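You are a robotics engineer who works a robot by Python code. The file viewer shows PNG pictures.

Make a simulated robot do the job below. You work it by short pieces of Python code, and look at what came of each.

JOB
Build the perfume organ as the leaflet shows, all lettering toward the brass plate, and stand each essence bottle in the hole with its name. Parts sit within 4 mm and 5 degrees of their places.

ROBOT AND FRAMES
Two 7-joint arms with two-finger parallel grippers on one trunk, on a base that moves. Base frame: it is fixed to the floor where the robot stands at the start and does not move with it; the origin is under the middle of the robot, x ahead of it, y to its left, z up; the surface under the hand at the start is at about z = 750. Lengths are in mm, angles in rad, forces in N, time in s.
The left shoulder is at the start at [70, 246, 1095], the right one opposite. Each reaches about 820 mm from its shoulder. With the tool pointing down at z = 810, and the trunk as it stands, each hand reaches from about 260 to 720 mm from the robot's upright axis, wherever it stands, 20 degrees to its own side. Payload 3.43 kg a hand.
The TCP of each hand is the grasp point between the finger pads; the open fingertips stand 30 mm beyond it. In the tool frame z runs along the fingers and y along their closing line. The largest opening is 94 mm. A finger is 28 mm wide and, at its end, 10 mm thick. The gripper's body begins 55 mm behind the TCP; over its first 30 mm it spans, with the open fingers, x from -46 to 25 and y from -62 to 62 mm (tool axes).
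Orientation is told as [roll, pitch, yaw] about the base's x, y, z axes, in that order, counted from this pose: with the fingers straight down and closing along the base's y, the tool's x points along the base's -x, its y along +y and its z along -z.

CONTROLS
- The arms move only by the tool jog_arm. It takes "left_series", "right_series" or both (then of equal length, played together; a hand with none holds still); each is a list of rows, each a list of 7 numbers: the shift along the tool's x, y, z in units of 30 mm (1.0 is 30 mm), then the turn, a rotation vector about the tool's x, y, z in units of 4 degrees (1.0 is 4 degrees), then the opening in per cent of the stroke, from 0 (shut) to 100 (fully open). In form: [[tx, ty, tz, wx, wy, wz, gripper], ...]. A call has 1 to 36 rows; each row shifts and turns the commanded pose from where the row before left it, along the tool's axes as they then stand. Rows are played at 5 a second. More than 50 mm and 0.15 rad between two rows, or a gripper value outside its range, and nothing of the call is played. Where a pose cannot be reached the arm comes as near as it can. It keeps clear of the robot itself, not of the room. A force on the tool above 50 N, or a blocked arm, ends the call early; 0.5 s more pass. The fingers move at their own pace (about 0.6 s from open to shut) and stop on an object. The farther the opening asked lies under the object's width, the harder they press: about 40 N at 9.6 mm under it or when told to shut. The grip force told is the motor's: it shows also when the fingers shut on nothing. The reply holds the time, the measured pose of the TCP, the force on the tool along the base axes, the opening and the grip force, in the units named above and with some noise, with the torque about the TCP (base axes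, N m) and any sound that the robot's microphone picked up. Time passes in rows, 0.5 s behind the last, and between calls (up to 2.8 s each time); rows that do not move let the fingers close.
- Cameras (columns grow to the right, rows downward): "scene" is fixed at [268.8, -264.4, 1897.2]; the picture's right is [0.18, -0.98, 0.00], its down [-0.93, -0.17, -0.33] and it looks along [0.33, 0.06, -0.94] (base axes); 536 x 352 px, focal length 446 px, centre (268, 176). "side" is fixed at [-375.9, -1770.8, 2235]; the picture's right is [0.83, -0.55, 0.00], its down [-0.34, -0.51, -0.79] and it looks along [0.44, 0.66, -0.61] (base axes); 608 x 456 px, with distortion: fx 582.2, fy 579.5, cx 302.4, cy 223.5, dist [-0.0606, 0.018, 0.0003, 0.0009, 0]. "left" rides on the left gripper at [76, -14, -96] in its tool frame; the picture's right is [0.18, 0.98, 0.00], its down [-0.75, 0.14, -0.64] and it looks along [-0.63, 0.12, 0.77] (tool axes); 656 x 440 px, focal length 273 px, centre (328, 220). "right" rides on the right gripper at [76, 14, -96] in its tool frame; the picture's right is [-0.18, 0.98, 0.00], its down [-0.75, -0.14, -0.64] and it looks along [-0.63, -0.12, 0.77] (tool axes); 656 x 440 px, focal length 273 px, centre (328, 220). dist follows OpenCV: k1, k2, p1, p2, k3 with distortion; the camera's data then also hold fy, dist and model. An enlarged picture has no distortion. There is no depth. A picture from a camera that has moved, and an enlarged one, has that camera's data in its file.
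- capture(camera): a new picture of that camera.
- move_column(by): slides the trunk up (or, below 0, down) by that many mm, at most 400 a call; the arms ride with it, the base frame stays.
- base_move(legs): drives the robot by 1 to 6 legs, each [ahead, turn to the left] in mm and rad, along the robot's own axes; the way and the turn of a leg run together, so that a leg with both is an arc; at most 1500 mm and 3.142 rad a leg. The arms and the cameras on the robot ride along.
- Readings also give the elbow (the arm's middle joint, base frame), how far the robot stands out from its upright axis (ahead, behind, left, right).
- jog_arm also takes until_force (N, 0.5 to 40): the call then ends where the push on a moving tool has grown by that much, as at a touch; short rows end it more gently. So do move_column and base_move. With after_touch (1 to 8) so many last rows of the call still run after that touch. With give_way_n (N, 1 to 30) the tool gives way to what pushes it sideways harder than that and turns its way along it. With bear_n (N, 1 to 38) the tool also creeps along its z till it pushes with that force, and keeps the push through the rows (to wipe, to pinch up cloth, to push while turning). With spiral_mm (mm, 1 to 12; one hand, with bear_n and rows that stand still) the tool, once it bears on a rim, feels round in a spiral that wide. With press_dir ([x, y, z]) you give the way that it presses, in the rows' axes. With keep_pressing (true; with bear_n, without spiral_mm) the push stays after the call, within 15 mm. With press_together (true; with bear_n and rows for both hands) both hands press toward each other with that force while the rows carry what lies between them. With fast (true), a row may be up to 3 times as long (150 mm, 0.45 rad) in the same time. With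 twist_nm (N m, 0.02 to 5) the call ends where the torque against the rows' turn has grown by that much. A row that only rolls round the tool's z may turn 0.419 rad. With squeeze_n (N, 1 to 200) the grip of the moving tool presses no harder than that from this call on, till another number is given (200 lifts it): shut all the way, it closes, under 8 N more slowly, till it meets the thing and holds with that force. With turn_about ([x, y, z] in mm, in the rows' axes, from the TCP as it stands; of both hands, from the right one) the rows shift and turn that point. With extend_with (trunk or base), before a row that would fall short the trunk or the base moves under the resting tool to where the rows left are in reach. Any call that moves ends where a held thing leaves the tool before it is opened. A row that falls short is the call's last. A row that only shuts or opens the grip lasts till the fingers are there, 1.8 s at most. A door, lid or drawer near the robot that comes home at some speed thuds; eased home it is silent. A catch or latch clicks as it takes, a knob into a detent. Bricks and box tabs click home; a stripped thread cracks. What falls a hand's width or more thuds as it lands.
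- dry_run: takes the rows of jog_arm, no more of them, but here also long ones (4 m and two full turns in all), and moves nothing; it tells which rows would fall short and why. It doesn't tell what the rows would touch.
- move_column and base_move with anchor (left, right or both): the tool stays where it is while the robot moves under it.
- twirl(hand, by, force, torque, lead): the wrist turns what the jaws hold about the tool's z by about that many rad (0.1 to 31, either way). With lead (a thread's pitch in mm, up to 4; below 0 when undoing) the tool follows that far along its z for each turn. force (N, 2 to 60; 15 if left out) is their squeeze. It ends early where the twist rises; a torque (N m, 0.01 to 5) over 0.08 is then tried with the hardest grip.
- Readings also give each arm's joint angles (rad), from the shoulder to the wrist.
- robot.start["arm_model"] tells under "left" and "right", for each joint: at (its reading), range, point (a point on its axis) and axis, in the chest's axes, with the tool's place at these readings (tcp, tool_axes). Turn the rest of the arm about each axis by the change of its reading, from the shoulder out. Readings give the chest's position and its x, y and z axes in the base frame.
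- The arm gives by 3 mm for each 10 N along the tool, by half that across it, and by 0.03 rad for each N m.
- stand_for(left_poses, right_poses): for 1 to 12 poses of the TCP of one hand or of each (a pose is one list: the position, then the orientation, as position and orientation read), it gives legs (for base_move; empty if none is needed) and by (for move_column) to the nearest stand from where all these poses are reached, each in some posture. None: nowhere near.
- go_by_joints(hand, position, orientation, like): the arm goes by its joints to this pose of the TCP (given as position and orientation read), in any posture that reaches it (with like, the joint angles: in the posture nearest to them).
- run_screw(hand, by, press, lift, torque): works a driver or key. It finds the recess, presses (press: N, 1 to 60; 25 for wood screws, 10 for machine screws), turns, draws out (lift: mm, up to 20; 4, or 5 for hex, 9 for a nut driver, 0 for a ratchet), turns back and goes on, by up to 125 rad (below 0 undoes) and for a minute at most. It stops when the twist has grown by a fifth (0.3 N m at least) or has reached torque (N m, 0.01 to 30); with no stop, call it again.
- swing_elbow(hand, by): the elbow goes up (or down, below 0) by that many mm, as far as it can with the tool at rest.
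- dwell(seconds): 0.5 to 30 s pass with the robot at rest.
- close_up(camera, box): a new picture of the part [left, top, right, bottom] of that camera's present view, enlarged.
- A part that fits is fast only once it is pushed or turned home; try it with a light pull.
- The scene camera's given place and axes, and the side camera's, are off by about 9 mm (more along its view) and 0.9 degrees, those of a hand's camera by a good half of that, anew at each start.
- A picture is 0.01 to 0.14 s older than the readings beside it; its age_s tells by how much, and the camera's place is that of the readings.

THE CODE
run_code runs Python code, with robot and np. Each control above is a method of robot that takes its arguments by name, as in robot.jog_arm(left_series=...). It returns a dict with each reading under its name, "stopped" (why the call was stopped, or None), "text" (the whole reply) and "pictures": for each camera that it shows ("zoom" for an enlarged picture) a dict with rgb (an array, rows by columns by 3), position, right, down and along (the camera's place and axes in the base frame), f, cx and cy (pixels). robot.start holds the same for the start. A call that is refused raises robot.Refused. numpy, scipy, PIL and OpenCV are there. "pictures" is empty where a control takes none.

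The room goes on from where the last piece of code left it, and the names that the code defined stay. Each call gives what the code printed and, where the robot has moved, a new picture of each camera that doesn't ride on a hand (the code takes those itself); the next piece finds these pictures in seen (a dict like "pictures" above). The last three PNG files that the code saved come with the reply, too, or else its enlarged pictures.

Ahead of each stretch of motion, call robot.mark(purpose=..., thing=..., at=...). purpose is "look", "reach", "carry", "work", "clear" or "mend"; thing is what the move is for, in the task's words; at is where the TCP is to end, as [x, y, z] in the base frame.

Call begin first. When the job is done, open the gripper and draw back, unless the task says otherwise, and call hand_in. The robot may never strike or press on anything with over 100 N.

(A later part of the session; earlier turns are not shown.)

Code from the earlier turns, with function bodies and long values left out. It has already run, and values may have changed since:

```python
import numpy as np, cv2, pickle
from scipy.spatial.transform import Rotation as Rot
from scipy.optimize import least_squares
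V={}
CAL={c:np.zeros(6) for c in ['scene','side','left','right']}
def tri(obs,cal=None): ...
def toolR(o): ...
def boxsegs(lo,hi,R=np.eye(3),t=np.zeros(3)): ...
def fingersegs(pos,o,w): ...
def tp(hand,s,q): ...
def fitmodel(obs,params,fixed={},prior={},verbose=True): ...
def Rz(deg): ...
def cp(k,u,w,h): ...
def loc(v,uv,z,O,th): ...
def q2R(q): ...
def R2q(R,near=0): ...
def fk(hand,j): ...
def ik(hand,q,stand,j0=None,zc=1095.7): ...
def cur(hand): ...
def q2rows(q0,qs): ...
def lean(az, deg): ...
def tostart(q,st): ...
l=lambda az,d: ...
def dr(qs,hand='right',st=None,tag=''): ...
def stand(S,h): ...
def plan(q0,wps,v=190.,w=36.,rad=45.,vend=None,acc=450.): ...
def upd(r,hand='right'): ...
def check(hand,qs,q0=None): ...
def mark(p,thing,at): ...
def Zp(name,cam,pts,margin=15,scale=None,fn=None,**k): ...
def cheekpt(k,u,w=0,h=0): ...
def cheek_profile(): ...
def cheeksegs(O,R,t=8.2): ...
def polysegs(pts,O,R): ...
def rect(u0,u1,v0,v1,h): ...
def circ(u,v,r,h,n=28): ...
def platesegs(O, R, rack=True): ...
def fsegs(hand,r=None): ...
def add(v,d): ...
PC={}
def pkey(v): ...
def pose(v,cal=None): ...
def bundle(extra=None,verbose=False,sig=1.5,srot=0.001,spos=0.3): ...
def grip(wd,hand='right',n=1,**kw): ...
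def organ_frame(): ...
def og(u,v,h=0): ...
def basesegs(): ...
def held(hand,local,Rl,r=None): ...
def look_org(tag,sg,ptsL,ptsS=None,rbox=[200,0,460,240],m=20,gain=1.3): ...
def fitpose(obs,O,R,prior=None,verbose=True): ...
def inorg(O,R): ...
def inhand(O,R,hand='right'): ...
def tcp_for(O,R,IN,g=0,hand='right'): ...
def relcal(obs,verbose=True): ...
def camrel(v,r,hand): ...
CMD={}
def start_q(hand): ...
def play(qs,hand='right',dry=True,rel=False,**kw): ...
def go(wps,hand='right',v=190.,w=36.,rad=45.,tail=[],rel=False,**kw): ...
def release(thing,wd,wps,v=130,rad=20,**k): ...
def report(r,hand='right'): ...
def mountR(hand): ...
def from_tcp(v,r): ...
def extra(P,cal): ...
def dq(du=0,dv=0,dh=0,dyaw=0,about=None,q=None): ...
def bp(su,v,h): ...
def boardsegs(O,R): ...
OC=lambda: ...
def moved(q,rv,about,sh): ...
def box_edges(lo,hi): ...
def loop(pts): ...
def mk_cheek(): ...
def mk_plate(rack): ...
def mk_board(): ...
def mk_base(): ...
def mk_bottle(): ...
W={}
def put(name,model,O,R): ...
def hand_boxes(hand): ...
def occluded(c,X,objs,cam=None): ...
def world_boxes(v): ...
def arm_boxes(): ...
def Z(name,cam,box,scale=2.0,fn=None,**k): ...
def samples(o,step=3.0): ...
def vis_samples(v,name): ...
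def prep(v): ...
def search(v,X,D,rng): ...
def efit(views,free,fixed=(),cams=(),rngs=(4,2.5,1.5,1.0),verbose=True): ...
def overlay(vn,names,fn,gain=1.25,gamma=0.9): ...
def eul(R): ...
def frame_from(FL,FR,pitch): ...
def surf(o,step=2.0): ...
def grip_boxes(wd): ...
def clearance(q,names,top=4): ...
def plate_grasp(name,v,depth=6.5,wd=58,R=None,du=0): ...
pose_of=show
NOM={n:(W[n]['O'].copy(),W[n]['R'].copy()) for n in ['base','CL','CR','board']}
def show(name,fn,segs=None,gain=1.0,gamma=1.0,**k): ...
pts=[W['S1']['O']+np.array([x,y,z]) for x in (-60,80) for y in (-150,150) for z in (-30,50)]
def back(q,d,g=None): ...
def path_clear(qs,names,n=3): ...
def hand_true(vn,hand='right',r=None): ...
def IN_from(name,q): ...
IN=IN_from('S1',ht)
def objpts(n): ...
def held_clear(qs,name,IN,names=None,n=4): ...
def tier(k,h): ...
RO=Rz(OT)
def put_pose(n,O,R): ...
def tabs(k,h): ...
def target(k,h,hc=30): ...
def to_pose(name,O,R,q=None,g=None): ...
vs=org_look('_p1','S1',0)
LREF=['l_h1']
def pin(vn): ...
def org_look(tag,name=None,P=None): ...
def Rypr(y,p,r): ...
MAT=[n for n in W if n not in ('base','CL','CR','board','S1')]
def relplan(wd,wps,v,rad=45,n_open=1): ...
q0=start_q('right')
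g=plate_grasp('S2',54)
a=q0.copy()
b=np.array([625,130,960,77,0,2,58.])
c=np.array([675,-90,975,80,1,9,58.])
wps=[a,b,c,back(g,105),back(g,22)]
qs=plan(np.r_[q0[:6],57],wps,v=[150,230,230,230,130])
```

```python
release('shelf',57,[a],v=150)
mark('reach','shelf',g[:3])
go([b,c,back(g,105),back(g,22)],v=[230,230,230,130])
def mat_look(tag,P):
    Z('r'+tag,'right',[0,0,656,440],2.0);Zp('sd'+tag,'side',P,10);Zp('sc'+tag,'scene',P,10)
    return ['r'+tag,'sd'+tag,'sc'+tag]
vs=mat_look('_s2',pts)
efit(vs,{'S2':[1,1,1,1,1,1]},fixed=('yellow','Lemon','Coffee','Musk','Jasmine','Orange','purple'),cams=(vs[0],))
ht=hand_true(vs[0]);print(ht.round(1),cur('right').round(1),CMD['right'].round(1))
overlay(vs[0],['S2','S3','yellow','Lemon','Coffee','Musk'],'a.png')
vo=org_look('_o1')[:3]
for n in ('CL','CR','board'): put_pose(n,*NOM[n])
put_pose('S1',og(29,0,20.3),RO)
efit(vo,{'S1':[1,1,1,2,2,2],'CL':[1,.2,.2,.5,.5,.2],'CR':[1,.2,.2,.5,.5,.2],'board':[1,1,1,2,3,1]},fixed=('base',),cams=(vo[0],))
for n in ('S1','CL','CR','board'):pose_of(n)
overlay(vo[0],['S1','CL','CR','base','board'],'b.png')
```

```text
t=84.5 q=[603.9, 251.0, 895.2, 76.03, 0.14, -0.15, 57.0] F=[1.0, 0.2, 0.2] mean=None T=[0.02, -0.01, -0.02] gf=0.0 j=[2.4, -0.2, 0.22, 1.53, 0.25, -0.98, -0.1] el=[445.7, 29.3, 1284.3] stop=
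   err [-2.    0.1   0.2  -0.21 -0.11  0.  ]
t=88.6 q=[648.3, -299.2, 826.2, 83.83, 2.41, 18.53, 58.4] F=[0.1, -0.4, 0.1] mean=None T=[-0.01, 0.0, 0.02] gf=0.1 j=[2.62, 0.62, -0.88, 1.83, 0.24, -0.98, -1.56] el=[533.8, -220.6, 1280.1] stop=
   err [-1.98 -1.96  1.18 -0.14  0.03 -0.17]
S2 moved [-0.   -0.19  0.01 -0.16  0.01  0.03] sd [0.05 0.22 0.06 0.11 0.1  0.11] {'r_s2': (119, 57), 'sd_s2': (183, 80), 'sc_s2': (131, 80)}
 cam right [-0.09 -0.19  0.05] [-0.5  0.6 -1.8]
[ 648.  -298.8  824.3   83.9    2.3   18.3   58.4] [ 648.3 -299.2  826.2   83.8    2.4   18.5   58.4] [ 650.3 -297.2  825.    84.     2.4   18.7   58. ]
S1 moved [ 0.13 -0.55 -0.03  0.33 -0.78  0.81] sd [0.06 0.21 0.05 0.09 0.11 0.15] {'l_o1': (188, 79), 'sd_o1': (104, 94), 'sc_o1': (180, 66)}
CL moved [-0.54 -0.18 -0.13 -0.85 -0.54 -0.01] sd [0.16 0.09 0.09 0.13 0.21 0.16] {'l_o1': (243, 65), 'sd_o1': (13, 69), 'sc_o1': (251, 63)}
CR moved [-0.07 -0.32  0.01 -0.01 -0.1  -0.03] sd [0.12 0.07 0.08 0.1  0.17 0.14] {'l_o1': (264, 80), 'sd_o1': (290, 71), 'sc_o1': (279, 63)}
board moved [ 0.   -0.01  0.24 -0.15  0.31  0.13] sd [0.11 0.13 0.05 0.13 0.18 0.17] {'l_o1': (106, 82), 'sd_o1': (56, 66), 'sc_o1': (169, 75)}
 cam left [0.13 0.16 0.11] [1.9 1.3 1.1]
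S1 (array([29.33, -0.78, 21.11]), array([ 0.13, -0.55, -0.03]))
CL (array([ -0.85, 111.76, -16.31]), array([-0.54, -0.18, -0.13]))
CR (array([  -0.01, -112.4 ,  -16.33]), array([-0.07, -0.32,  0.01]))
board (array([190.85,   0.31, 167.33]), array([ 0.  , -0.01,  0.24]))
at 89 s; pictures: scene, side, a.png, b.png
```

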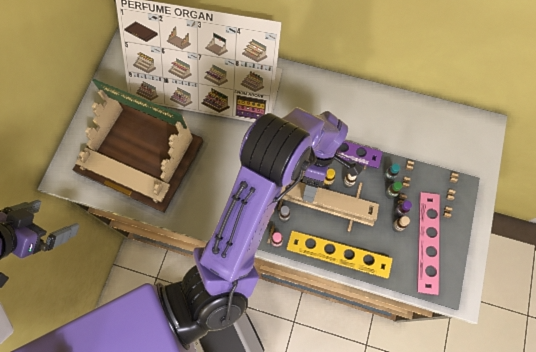

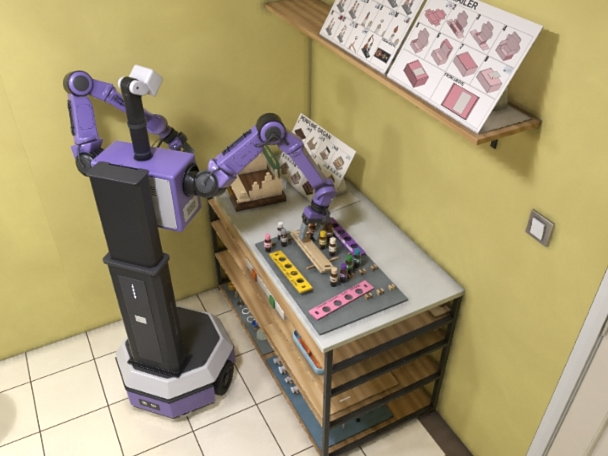

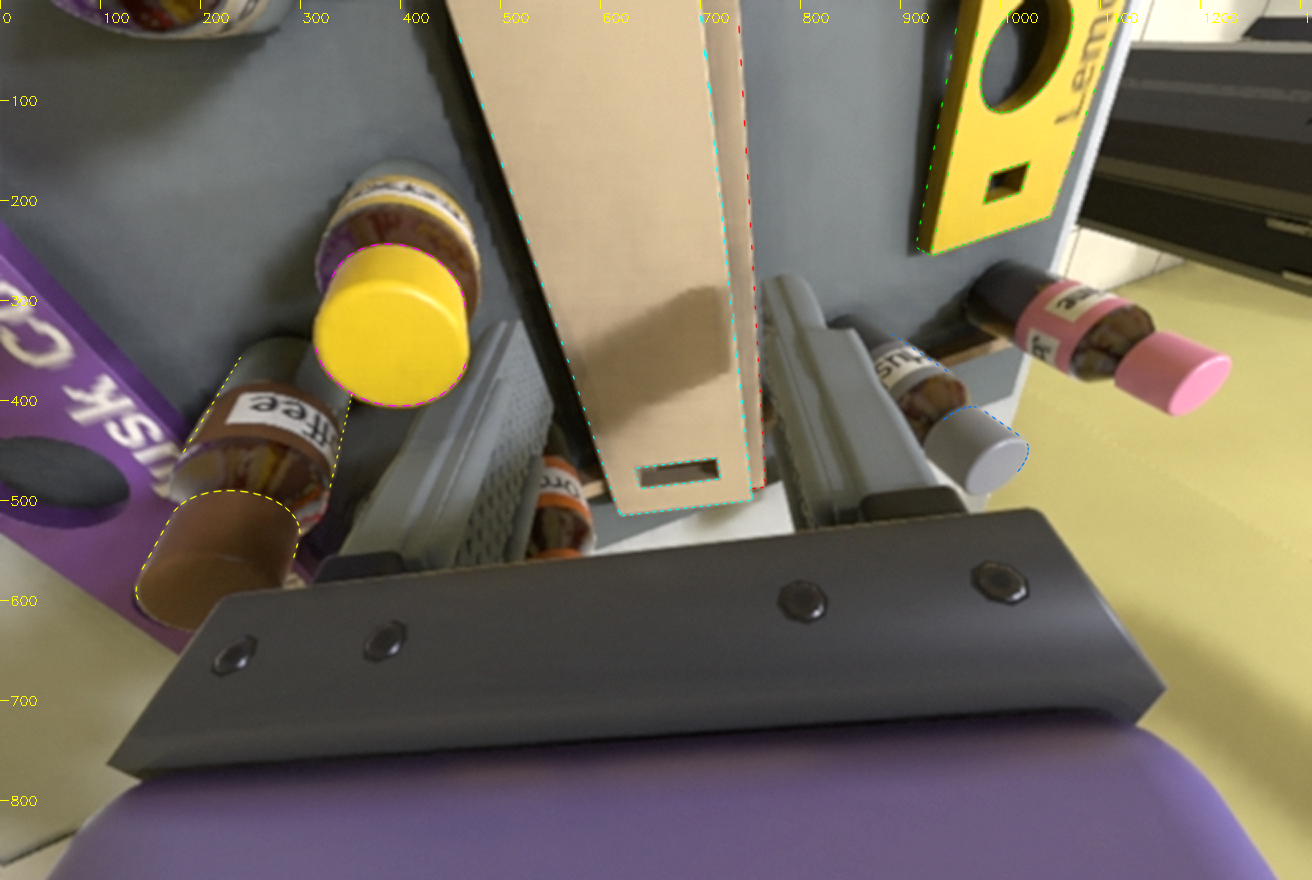

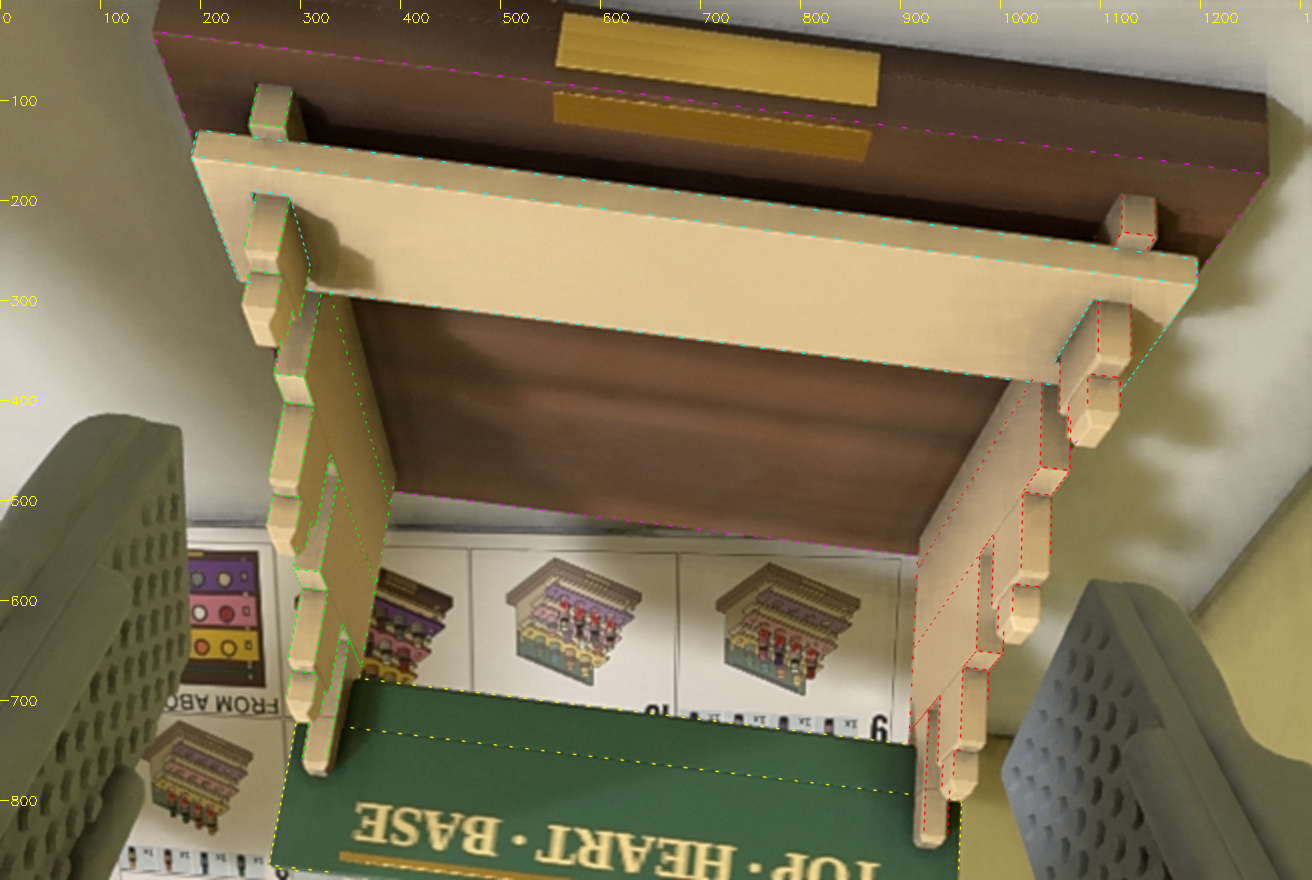

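```python
def sync(ht,w=0.75):
    c=CMD['right'];c[:6]=(1-w)*c[:6]+w*ht[:6]
sync(ht,0.8)
g=plate_grasp('S2',54,depth=6.5)
go([g],v=60,until_force=6)
grip(0)
vs=mat_look('_s2g',pts)
efit(vs,{'S2':[1,1,1,1,1,1]},fixed=('yellow','Lemon','Coffee','Musk','Jasmine','Orange','purple'),cams=(vs[0],))
ht=hand_true(vs[0]);print(ht.round(1),cur('right').round(1),CMD['right'].round(1))
IN=IN_from('S2',ht);print(IN[0].round(2),IN[1].round(3))
overlay(vs[0],['S2','S3','yellow','Lemon','Coffee','Musk'],'a.png')
sync(ht,0.5)
q0=start_q('right')
hov=tcp_for(tier(1,41.8+8+8),RO,IN)
a=q0.copy();a[:3]+=[-3,0,24]
b=a.copy();b[:3]=[645,-295,915];b[4:6]*=0.55
c=np.array([668,-80,975,80,0,2,0.])
d=hov.copy();d[:3]+=[0,-15,65]
qs=plan(q0,[a,b,c,d,hov],v=[90,170,230,230,130])
print(hov.round(1),len(qs));print(held_clear(qs[1:],'S2',IN,n=6));print(path_clear(qs[1:],[n for n in W if n!='S2']))
print(check('right',qs))
```

```text
t=89.8 q=[643.9, -296.8, 805.9, 83.83, 2.41, 18.53, 58.4] F=[-0.2, 0.4, -1.1] mean=None T=[-0.01, 0.03, 0.01] gf=0.1 j=[2.59, 0.66, -0.86, 1.83, 0.22, -0.93, -1.57] el=[539.8, -227.1, 1265.9] stop=
   err [ 0.88 -0.49  1.6  -0.15  0.05  0.02]
t=90.8 q=[643.9, -296.3, 805.8, 83.94, 2.31, 18.48, 49.1] F=[0.8, -0.1, 1.1] mean=[0.42, -0.18, 0.41] T=[-0.02, -0.04, 0.02] gf=40.2 j=[2.59, 0.66, -0.86, 1.83, 0.22, -0.92, -1.57] el=[541.5, -224.4, 1268.6] stop=
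S2 moved [-0.03 -0.55 -0.45  0.51  0.51  0.07] sd [0.06 0.24 0.08 0.13 0.1  0.13] {'r_s2g': (43, 79), 'sd_s2g': (168, 79), 'sc_s2g': (134, 79)}
 cam right [-0.08 -0.19 -0.03] [-0.3  0.3 -1.5]
[ 644.  -296.1  804.2   83.9    2.2   18.3   49.1] [ 643.9 -296.3  805.8   83.9    2.3   18.5   49.1] [ 643.  -296.3  804.3   84.     2.4   18.5   58. ]
[53.71  0.42 23.69] [[ 0.006 -1.     0.001]
 [-1.    -0.006  0.006]
 [-0.006 -0.001 -1.   ]]
[663.7 240.6 904.   76.5   0.    0.3   0. ] 19
[(7.5, 'CR', 17), (7.7, 'CL', 17), (10.4, 'Orange', 0), (13.2, 'Lemon', 0), (18.2, 'board', 9), (25.7, 'Vanilla', 0)]
[((23.6, 'Orange', 'fin-'), 0), ((33.1, 'Orange', 'fin-'), 1), ((42.0, 'CR', 'tip-'), 11)]
every row is in reach
at 91 s; pictures: scene, side, a.png
```

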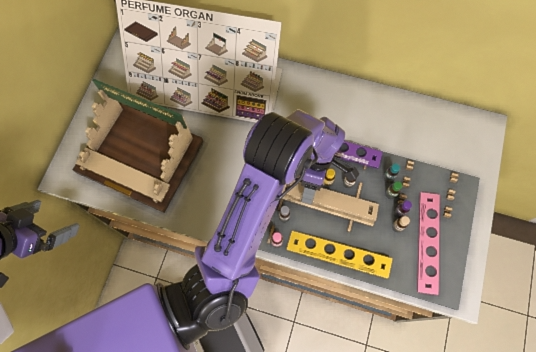

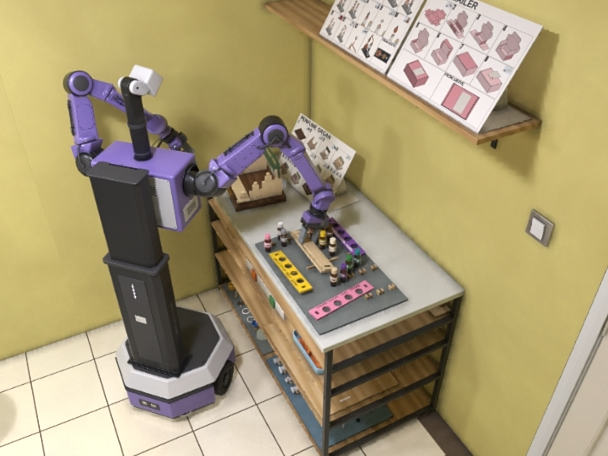

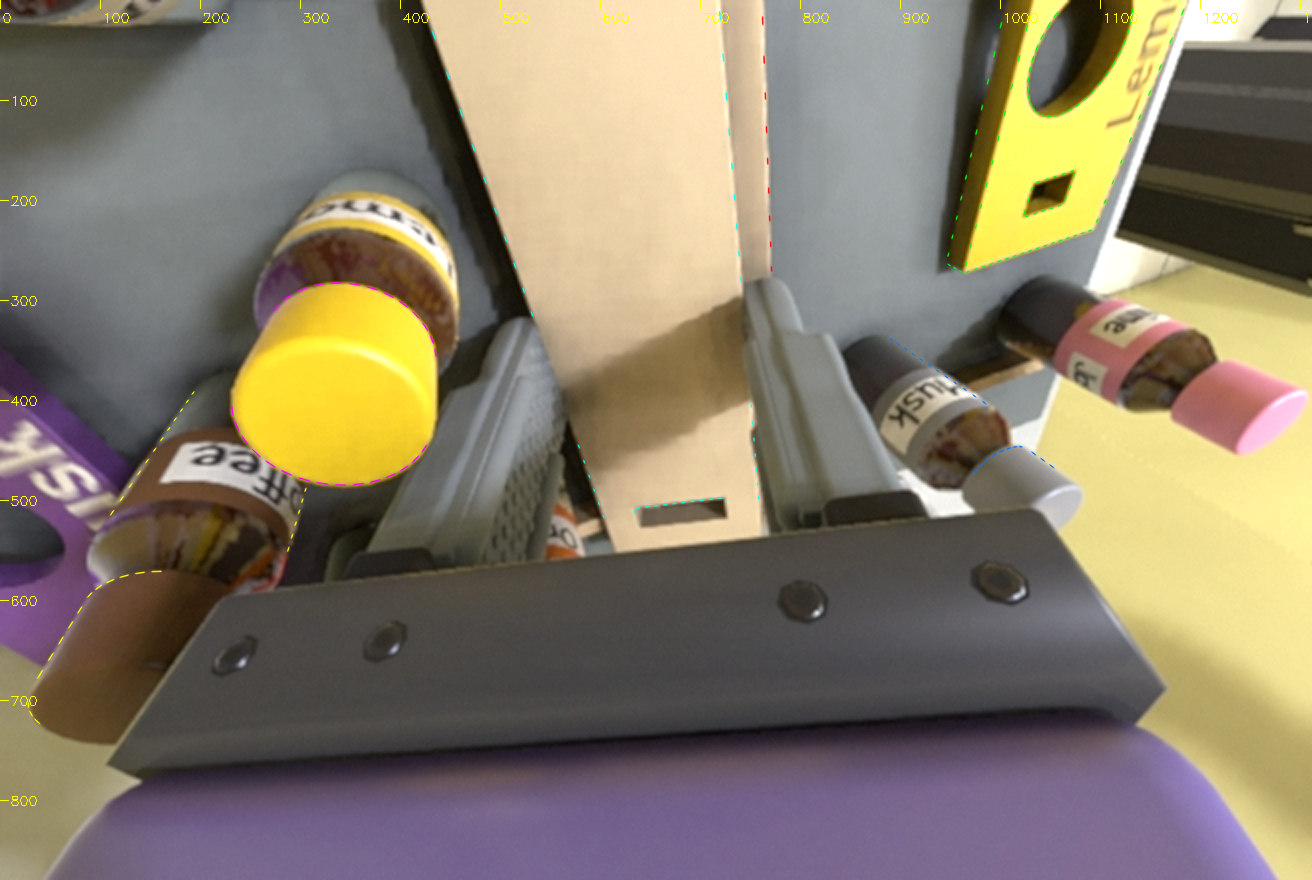

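```python
c=np.array([660,-80,975,80,0,2,0.])
hov[1]-=1.5
d=hov.copy();d[:3]+=[0,0,68]
qs=plan(q0,[a,b,c,d,hov],v=[90,170,230,230,110])
print(held_clear(qs[1:],'S2',IN,n=6))
mark('carry','shelf',tcp_for(tier(1,8),RO,IN)[:3])
play(qs)
vs=org_look('_h2','S2');W['S2']['O'][2]-=1.7
pose_of('S2')
efit(vs,{'S2':[1,1,1,2,2,2]},fixed=('base','CL','CR','board','S1'),cams=(vs[0],vs[3]))
pose_of('S2');ht=hand_true(vs[3]);print(ht.round(1),CMD['right'].round(1));print(inorg(*target(1,8)))
overlay(vs[0],['S2','CL','CR','base','S1'],'a.png');overlay(vs[1],['S2','CL','CR','base','S1'],'b.png')
```

```text
[(7.5, 'CR', 17), (7.7, 'CL', 17), (10.4, 'Orange', 0), (13.2, 'Lemon', 0), (21.3, 'board', 8), (25.7, 'Vanilla', 0)]
t=95.2 q=[661.7, 238.7, 906.3, 76.49, 0.13, 0.56, 49.1] F=[-0.5, 0.2, -0.9] mean=None T=[0.04, -0.02, 0.04] gf=39.6 j=[2.33, -0.2, 0.06, 1.37, 0.43, -1.11, -0.26] el=[464.4, 34.4, 1268.3] stop=
   err [-1.99 -0.4   2.35 -0.02  0.12  0.23]
S2 (array([ 86.15,  -2.3 , 105.49]), array([ 0.06,  0.25, -0.02]))
S2 moved [-0.32 -0.02 -1.07  0.08 -2.02 -0.11] sd [0.08 0.37 0.08 0.12 0.13 0.16] {'l_h2': (74, 58), 'sd_h2': (142, 74), 'sc_h2': (85, 64), 'r_h2': (33, 72)}
 cam right [ 0.13 -0.04  0.02] [ 1.2  1.  -1.2]
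 cam left [0.16 0.16 0.15] [1.5 0.9 1.3]
S2 (array([ 86.22,  -4.31, 105.38]), array([-0.26,  0.23, -1.09]))
[663.  240.  905.3  76.5   0.3   0.5  49.1] [663.7 239.1 904.   76.5   0.    0.3   0. ]
(array([86.92,  0.09, 55.1 ]), array([0.  , 0.  , 0.16]))
at 95 s; pictures: scene, side, a.png, b.png
```

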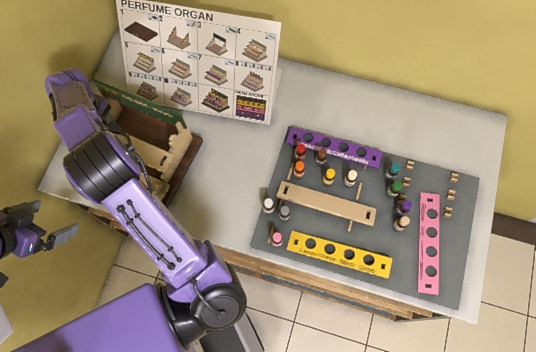

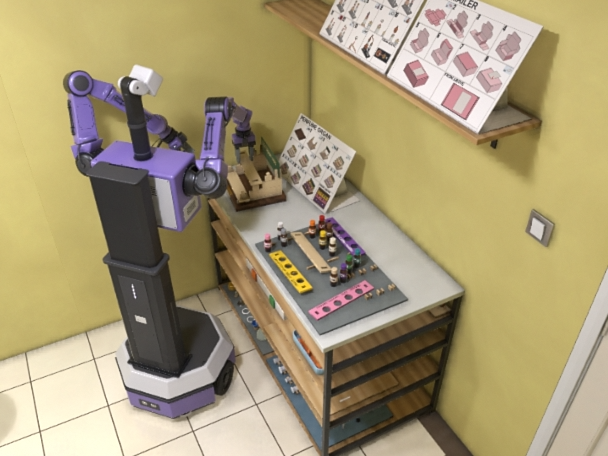

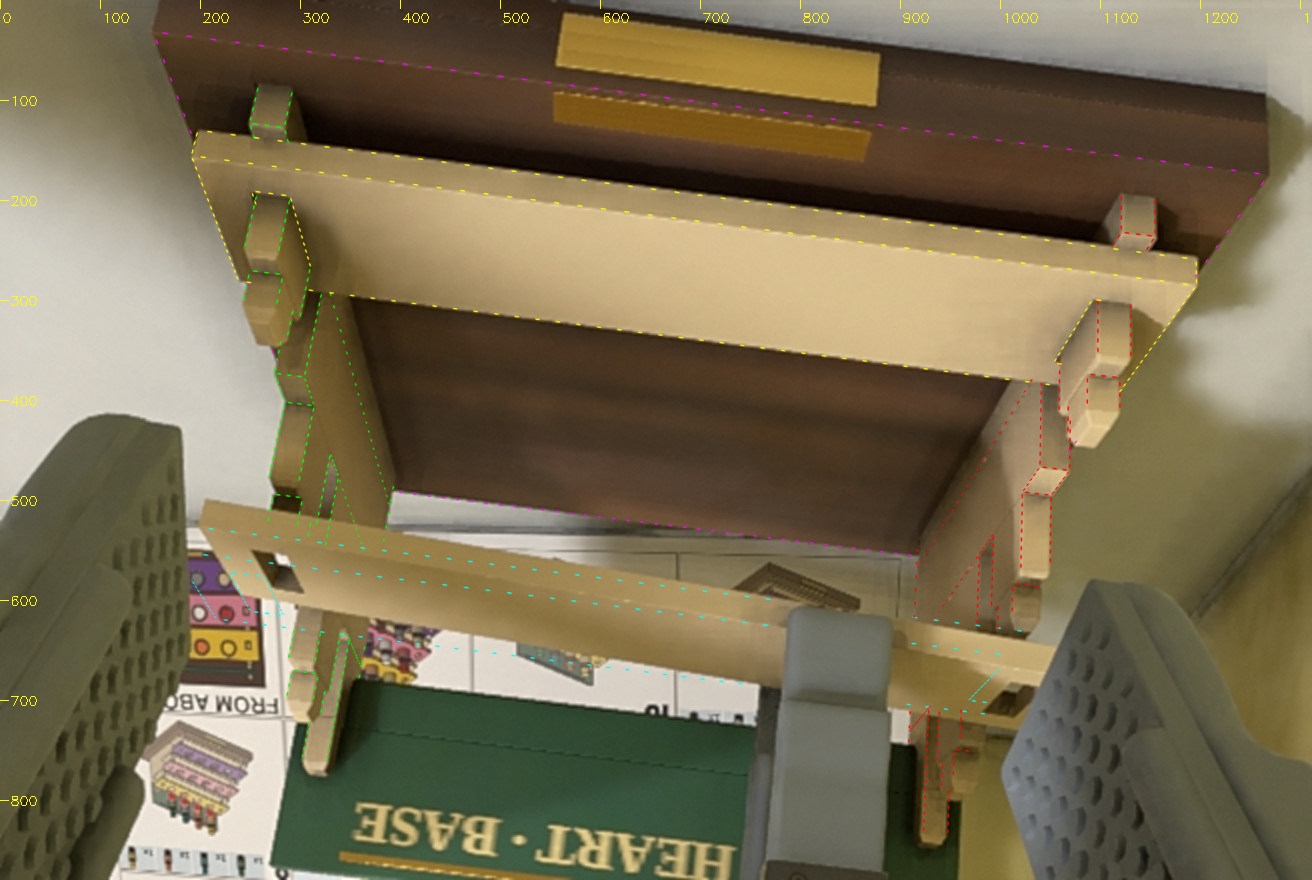

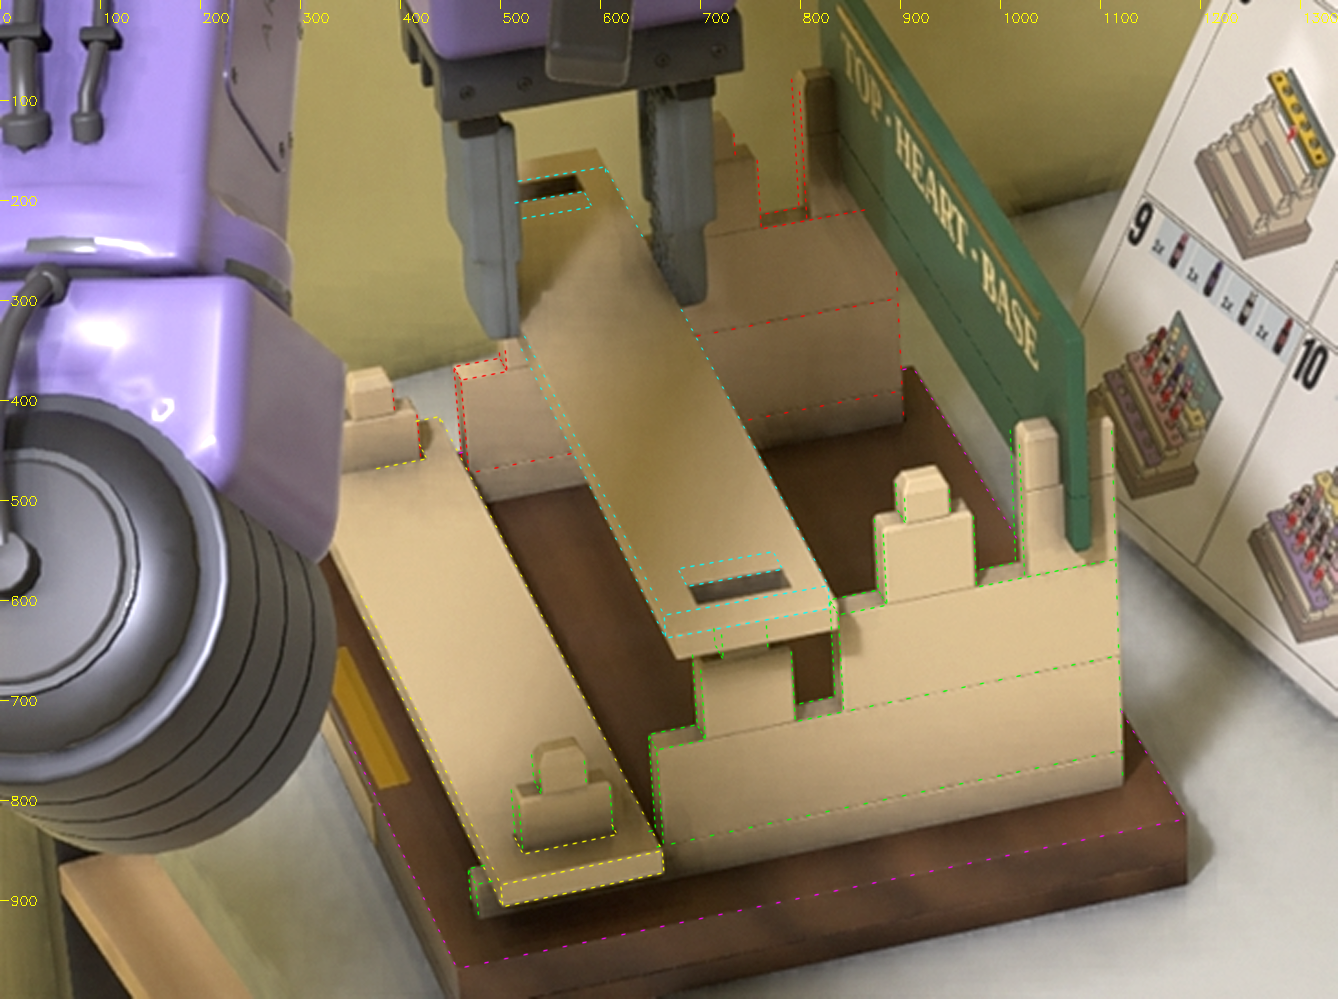

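```python
def rot_about(name,rv,about,sh=(0,0,0)):
    M=RO@Rot.from_rotvec(np.radians(rv)).as_matrix()@RO.T
    put_pose(name,about+M@(W[name]['O']-about)+RO@np.array(sh,float),M@W[name]['R'])
Rt=q2R(ht);put_pose('S2',ht[:3]+Rt@IN[0],Rt@IN[1])
rot_about('S2',[3,0,0],ht[:3]+Rt@[0,0,27])
pose_of('S2')
efit(vs,{'S2':[2,1,1,2,2,2]},fixed=('base','CL','CR','board','S1'),cams=(vs[0],vs[3]),rngs=(6,4,2.5,1.5,1))
pose_of('S2');ht=hand_true(vs[3]);print(ht.round(1),CMD['right'].round(1));I2=IN_from('S2',ht);print(I2[0].round(2),I2[1].round(3))
for v in (112.3,-112.3): print(inorg(W['S2']['O']+W['S2']['R']@[0,v,-8],RO)[0])
overlay(vs[0],['S2','CL','CR','base','S1'],'a.png');overlay(vs[1],['S2','CL','CR','base','S1'],'b.png');overlay(vs[3],['S2','CL','CR','base','S1'],'c.png')
```

```text
S2 (array([ 87.08,  -0.79, 103.25]), array([3.2 , 0.24, 0.01]))
S2 moved [ 0.05 -0.05  0.21  0.32  0.19 -0.7 ] sd [0.05 0.21 0.06 0.1  0.1  0.1 ] {'l_h2': (149, 80), 'sd_h2': (181, 91), 'sc_h2': (99, 58), 'r_h2': (33, 54)}
 cam right [ 0.19 -0.01  0.09] [ 1.7  1.1 -1.4]
 cam left [0.17 0.16 0.16] [1.5 0.8 1.3]
S2 (array([ 87.4 ,  -0.56, 102.56]), array([3.25, 0.19, 0.22]))
[663.3 240.2 905.1  76.6   0.3   0.5  49.1] [663.7 239.1 904.   76.5   0.    0.3   0. ]
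[53.9   0.38 26.94] [[ 0.004 -0.999  0.053]
 [-1.    -0.003  0.008]
 [-0.007 -0.053 -0.999]]
[ 86.95 112.01 100.93]
[  87.79 -112.23   88.21]
at 95 s; pictures: a.png, b.png, c.png
```

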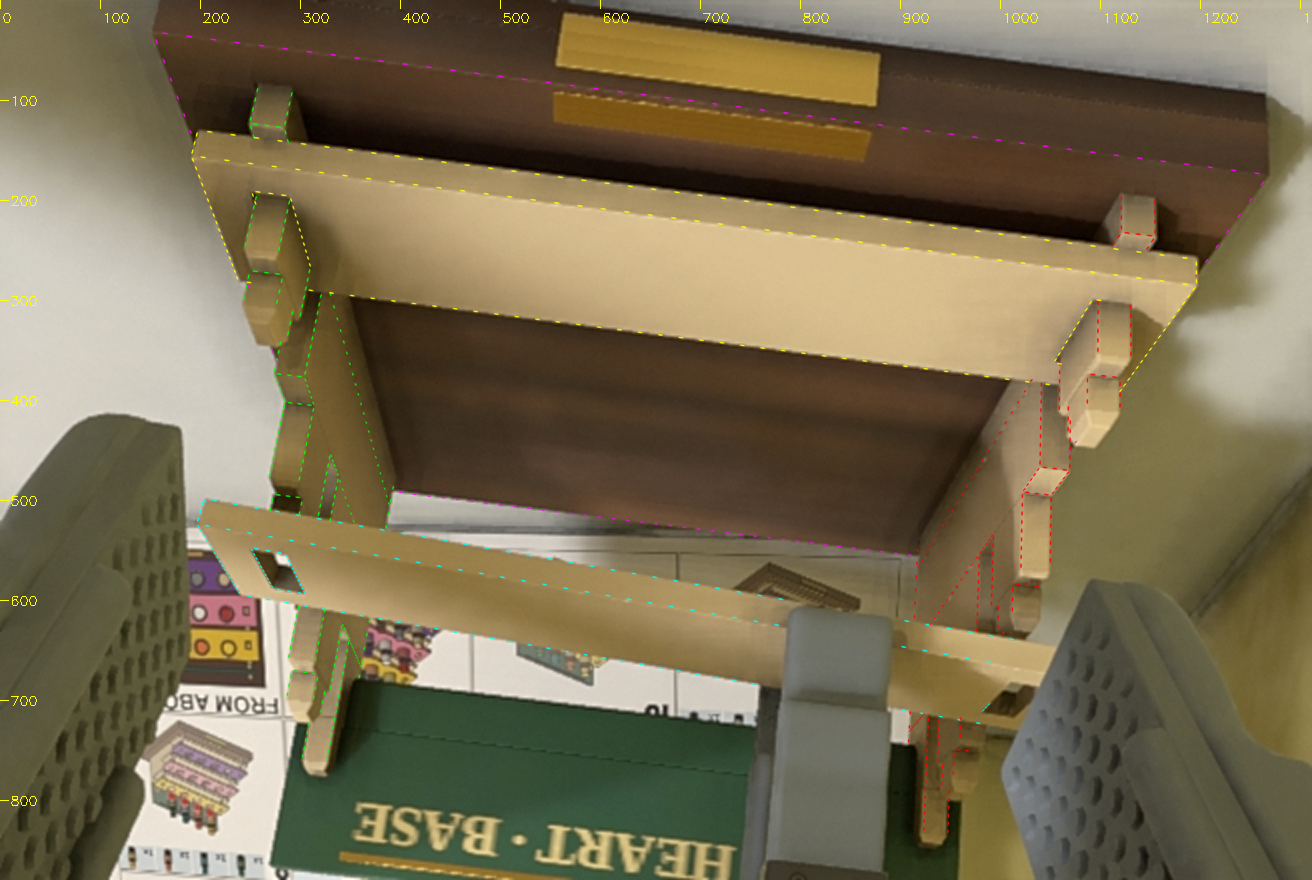

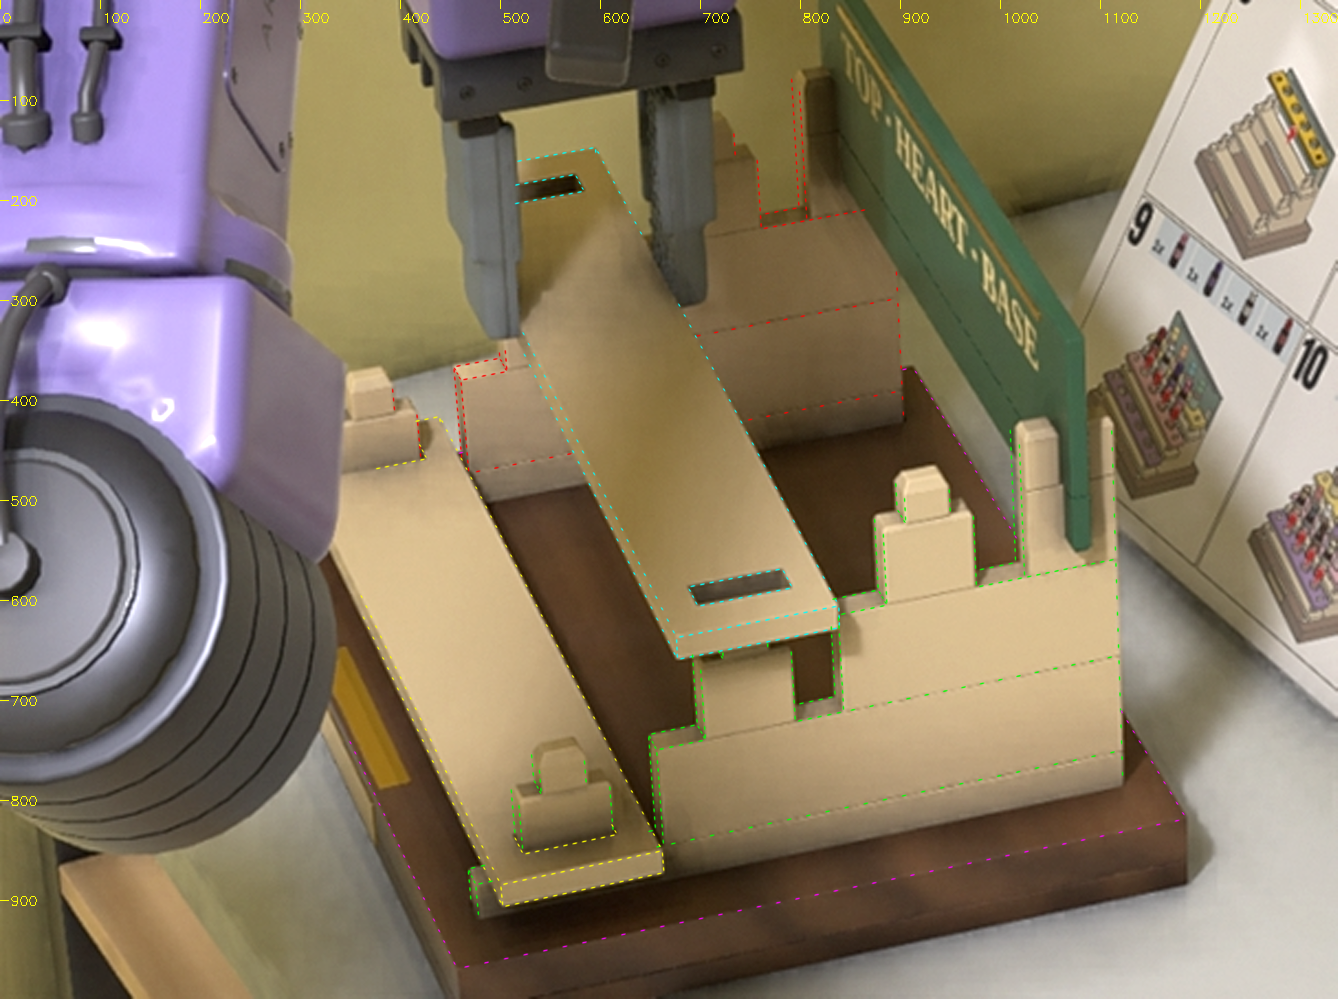

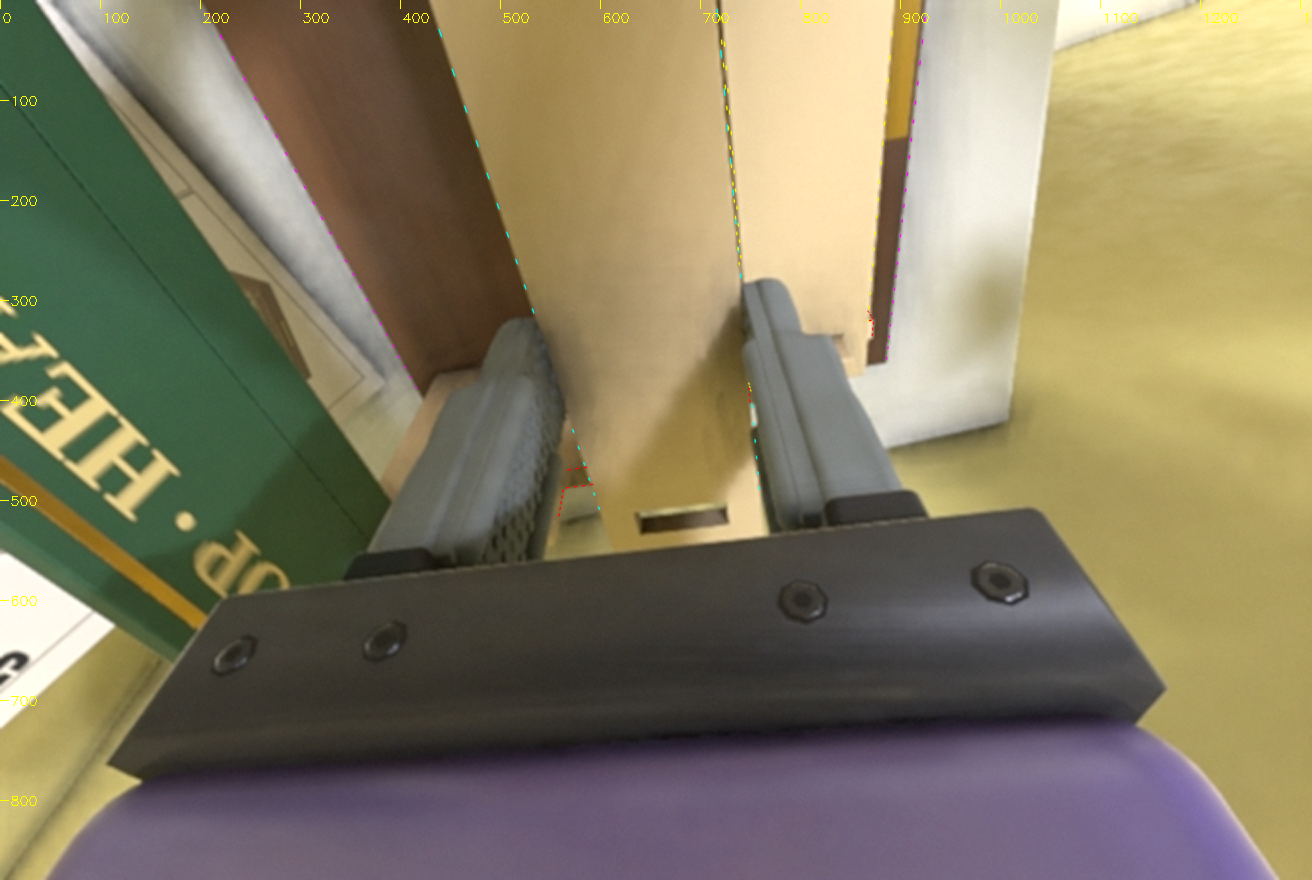

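```python
IN=I2
def tgt(k,h,du=0.4,dv=0): 
    O,R=target(k,h);return O+RO@[du,dv,0],R
q1=to_pose('S2',*tgt(1,47));q2=to_pose('S2',*tgt(1,8-1.5))
print(start_q('right').round(1),q1.round(1),q2.round(1))
r=go([q1,q2],v=[25,60],w=8,rad=2,until_force=6)
print(r['stopped'])
vs=org_look('_p2','S2');W['S2']['O'][2]-=1.3
pose_of('S2')
efit(vs,{'S2':[2,1,1,2,2,2],'CL':[1,.2,.2,.5,.5,.2],'CR':[1,.2,.2,.5,.5,.2],'board':[1,1,1,2,3,1]},fixed=('base',),cams=(vs[0],vs[3]),rngs=(6,4,2.5,1.5,1))
for n in ('S2','CL','CR','board'):pose_of(n)
ht=hand_true(vs[3]);print(ht.round(1),CMD['right'].round(1))
overlay(vs[0],['S2','CL','CR','base','S1'],'a.png');overlay(vs[1],['S2','CL','CR','base','S1'],'b.png')
```

```text
[663.7 239.1 904.   76.5   0.    0.3   0. ] [664.1 241.1 892.5  76.4  -3.2   0.9   0. ] [664.1 241.1 852.   76.4  -3.2   0.9   0. ]
t=98.2 q=[663.0, 241.3, 856.0, 76.31, -2.97, 1.14, 49.1] F=[0.3, -0.6, 1.2] mean=None T=[-0.02, -0.02, -0.03] gf=40.0 j=[2.19, -0.2, 0.07, 1.3, 0.34, -1.1, -0.2] el=[477.0, 44.9, 1236.7] stop=stopped in row 7 (right hand): the force on the tool changed by as much as was asked; the commanded pose now lies on the row's line, as far along as t
   err [ 0.    0.    0.   -0.13  0.21  0.22]
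stopped in row 7 (right hand): the force on the tool changed by as much as was asked; the commanded pose now lies on the row's line, as far along as the tool got
S2 (array([86.73, -1.05, 55.35]), array([-0.1 , -0.03, -0.04]))
S2 moved [ 0.17 -0.16  0.16  0.61  1.51  0.98] sd [0.06 0.23 0.07 0.11 0.14 0.14] {'l_p2': (168, 82), 'sd_p2': (161, 80), 'sc_p2': (74, 37), 'r_p2': (28, 71)}
CL moved [ 0.14 -0.03 -0.02  0.27  0.02 -0.  ] sd [0.23 0.09 0.12 0.14 0.27 0.17] {'l_p2': (138, 67), 'sd_p2': (102, 68), 'sc_p2': (10, 50), 'r_p2': (9, 66)}
CR moved [-0.15 -0.08 -0.15  0.08 -0.04 -0.06] sd [0.12 0.07 0.08 0.11 0.19 0.15] {'l_p2': (225, 82), 'sd_p2': (263, 70), 'sc_p2': (193, 67)}
board moved [-0.05 -0.62  0.   -0.63 -0.15  0.08] sd [0.14 0.12 0.07 0.14 0.2  0.23] {'l_p2': (75, 90), 'sd_p2': (157, 78), 'sc_p2': (160, 53), 'r_p2': (17, 94)}
 cam left [ 0.06  0.14 -0.02] [1.7 2.3 0.9]
 cam right [ 0.06 -0.03  0.11] [0.5 0.3 0.2]
S2 (array([87.33,  0.47, 56.33]), array([ 0.07, -0.19,  0.12]))
CL (array([ -0.58, 111.78, -16.31]), array([-0.41, -0.21, -0.15]))
CR (array([   0.07, -112.44,  -16.39]), array([-0.22, -0.4 , -0.14]))
board (array([190.22,   0.16, 167.4 ]), array([-0.05, -0.62,  0.24]))
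[663.4 241.7 856.3  76.4  -2.9   1.1  49.1] [663.  241.3 856.   76.4  -3.2   0.9   0. ]
at 98 s; pictures: scene, side, a.png, b.png
```

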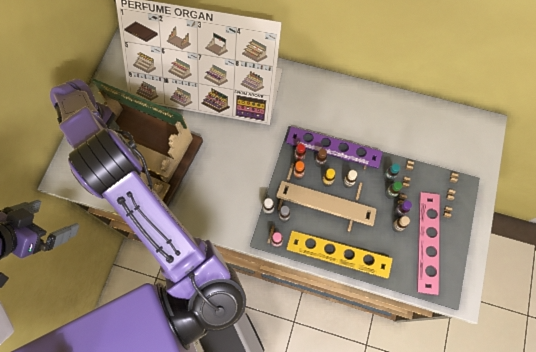

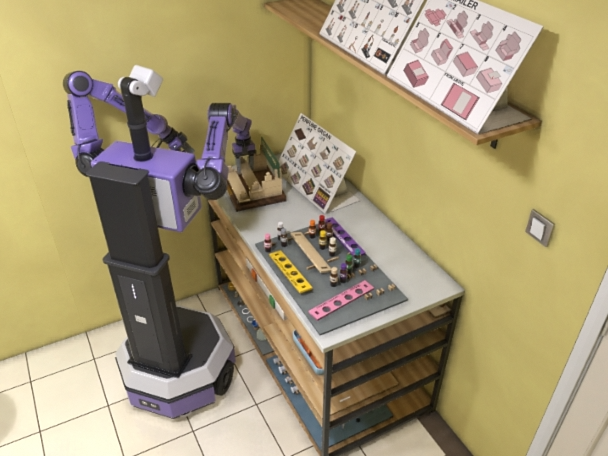

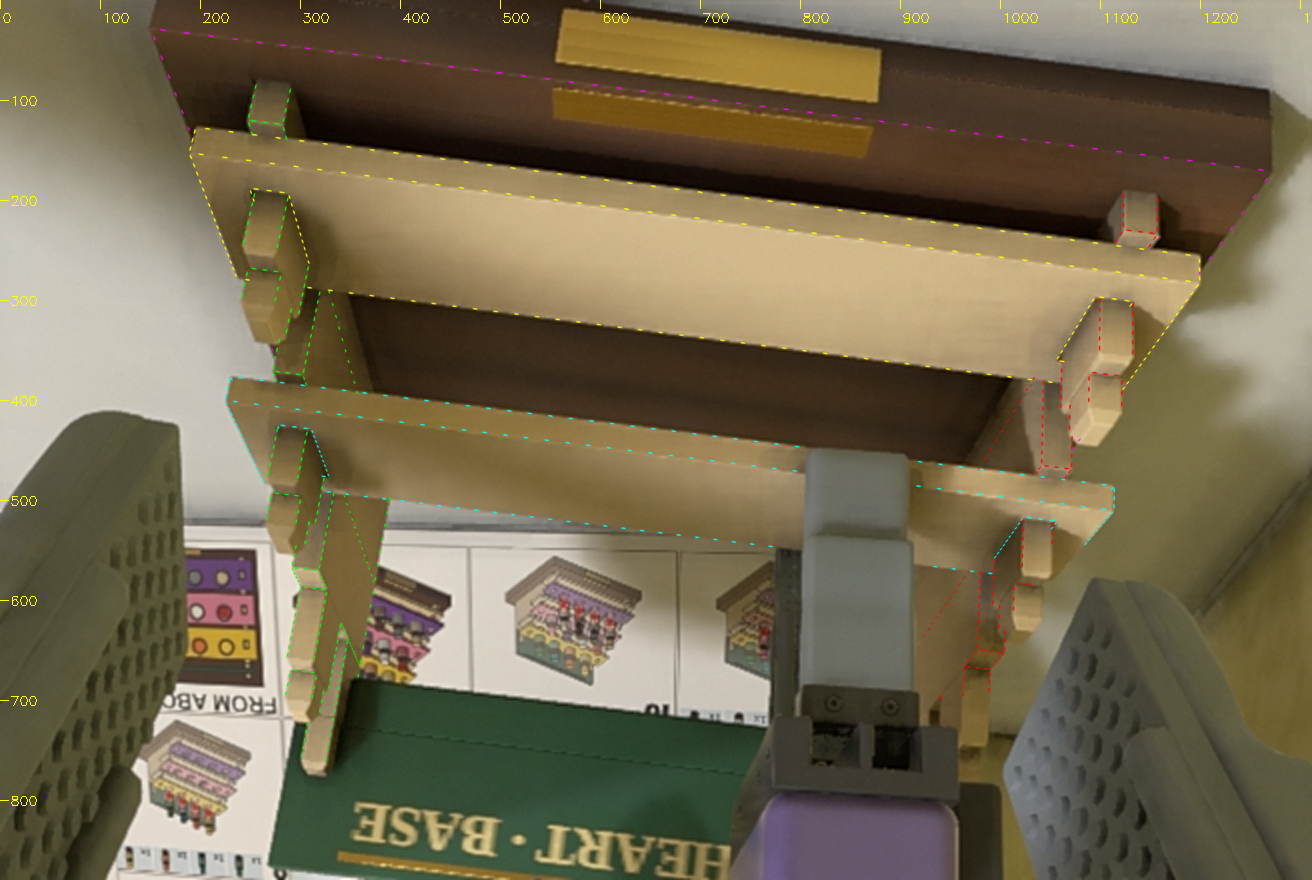

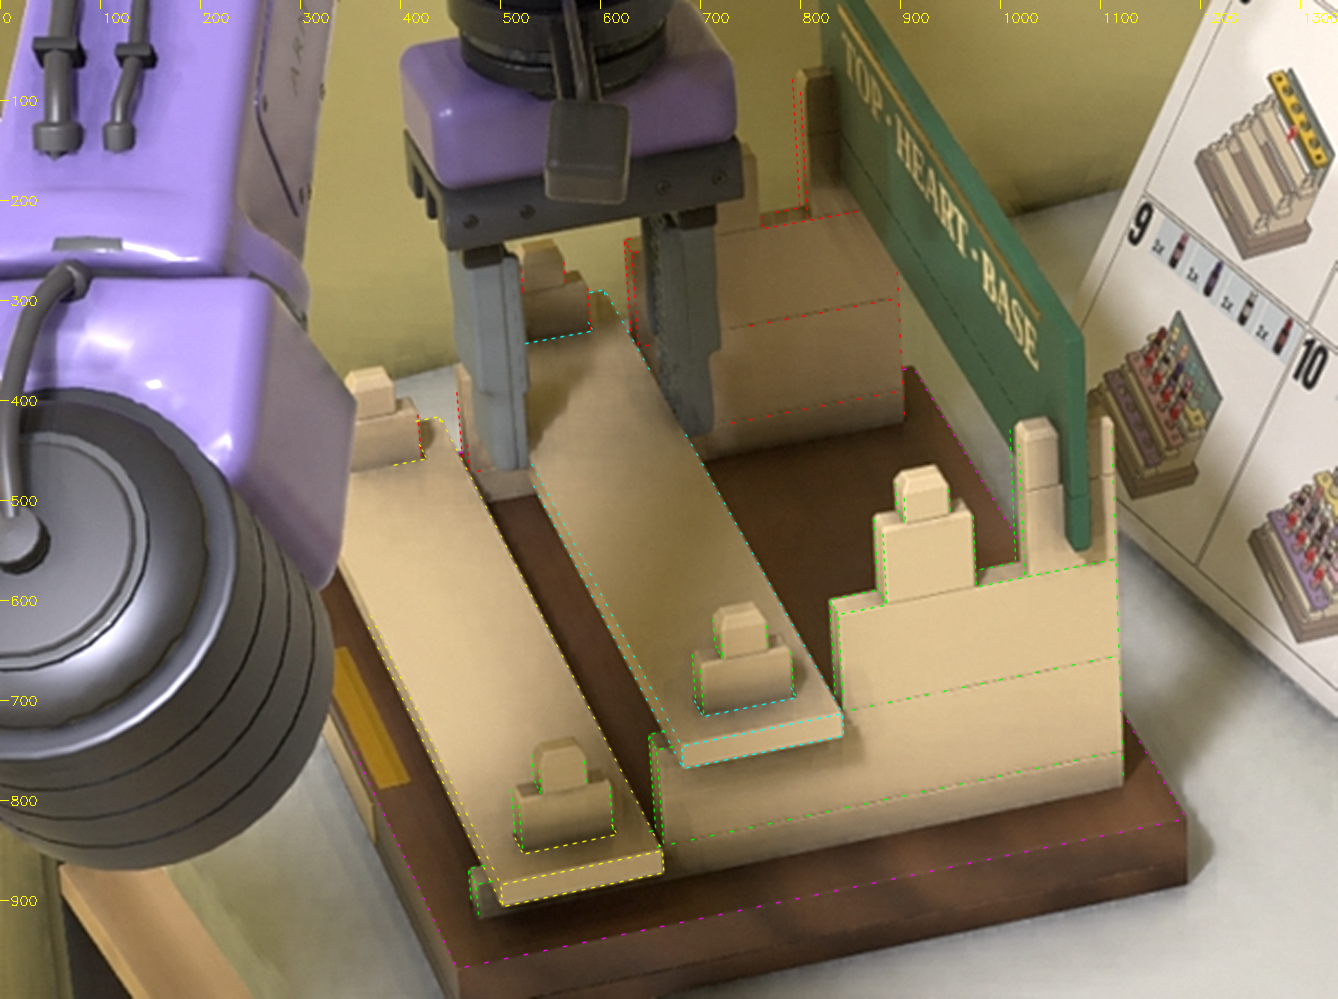

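```python
Zp('sc_s3','scene',pts,10);Zp('sd_s3','side',pts,10)
efit(['sc_s3','sd_s3'],{'S3':[2,6,2,3,3,3]},fixed=('yellow','Coffee','Musk','Jasmine','Orange','purple','Vanilla','Lemon'),rngs=(6,4,2.5,1.5,1))
print(W['S3']['O'].round(1),eul(W['S3']['R']))
overlay('sc_s3',['S3','Lemon'],'b.png');overlay('sd_s3',['S3','Lemon'],'c.png')
```

```text
S3 moved [-0.13 -1.95 -0.38 -0.21 -0.07  0.28] sd [0.05 0.22 0.06 0.12 0.08 0.11] {'sc_s3': (226, 83), 'sd_s3': (233, 84)}
[ 619.7 -345.   775.7] [-7.2  17.3  -0.11]
at 98 s; pictures: b.png, c.png
```

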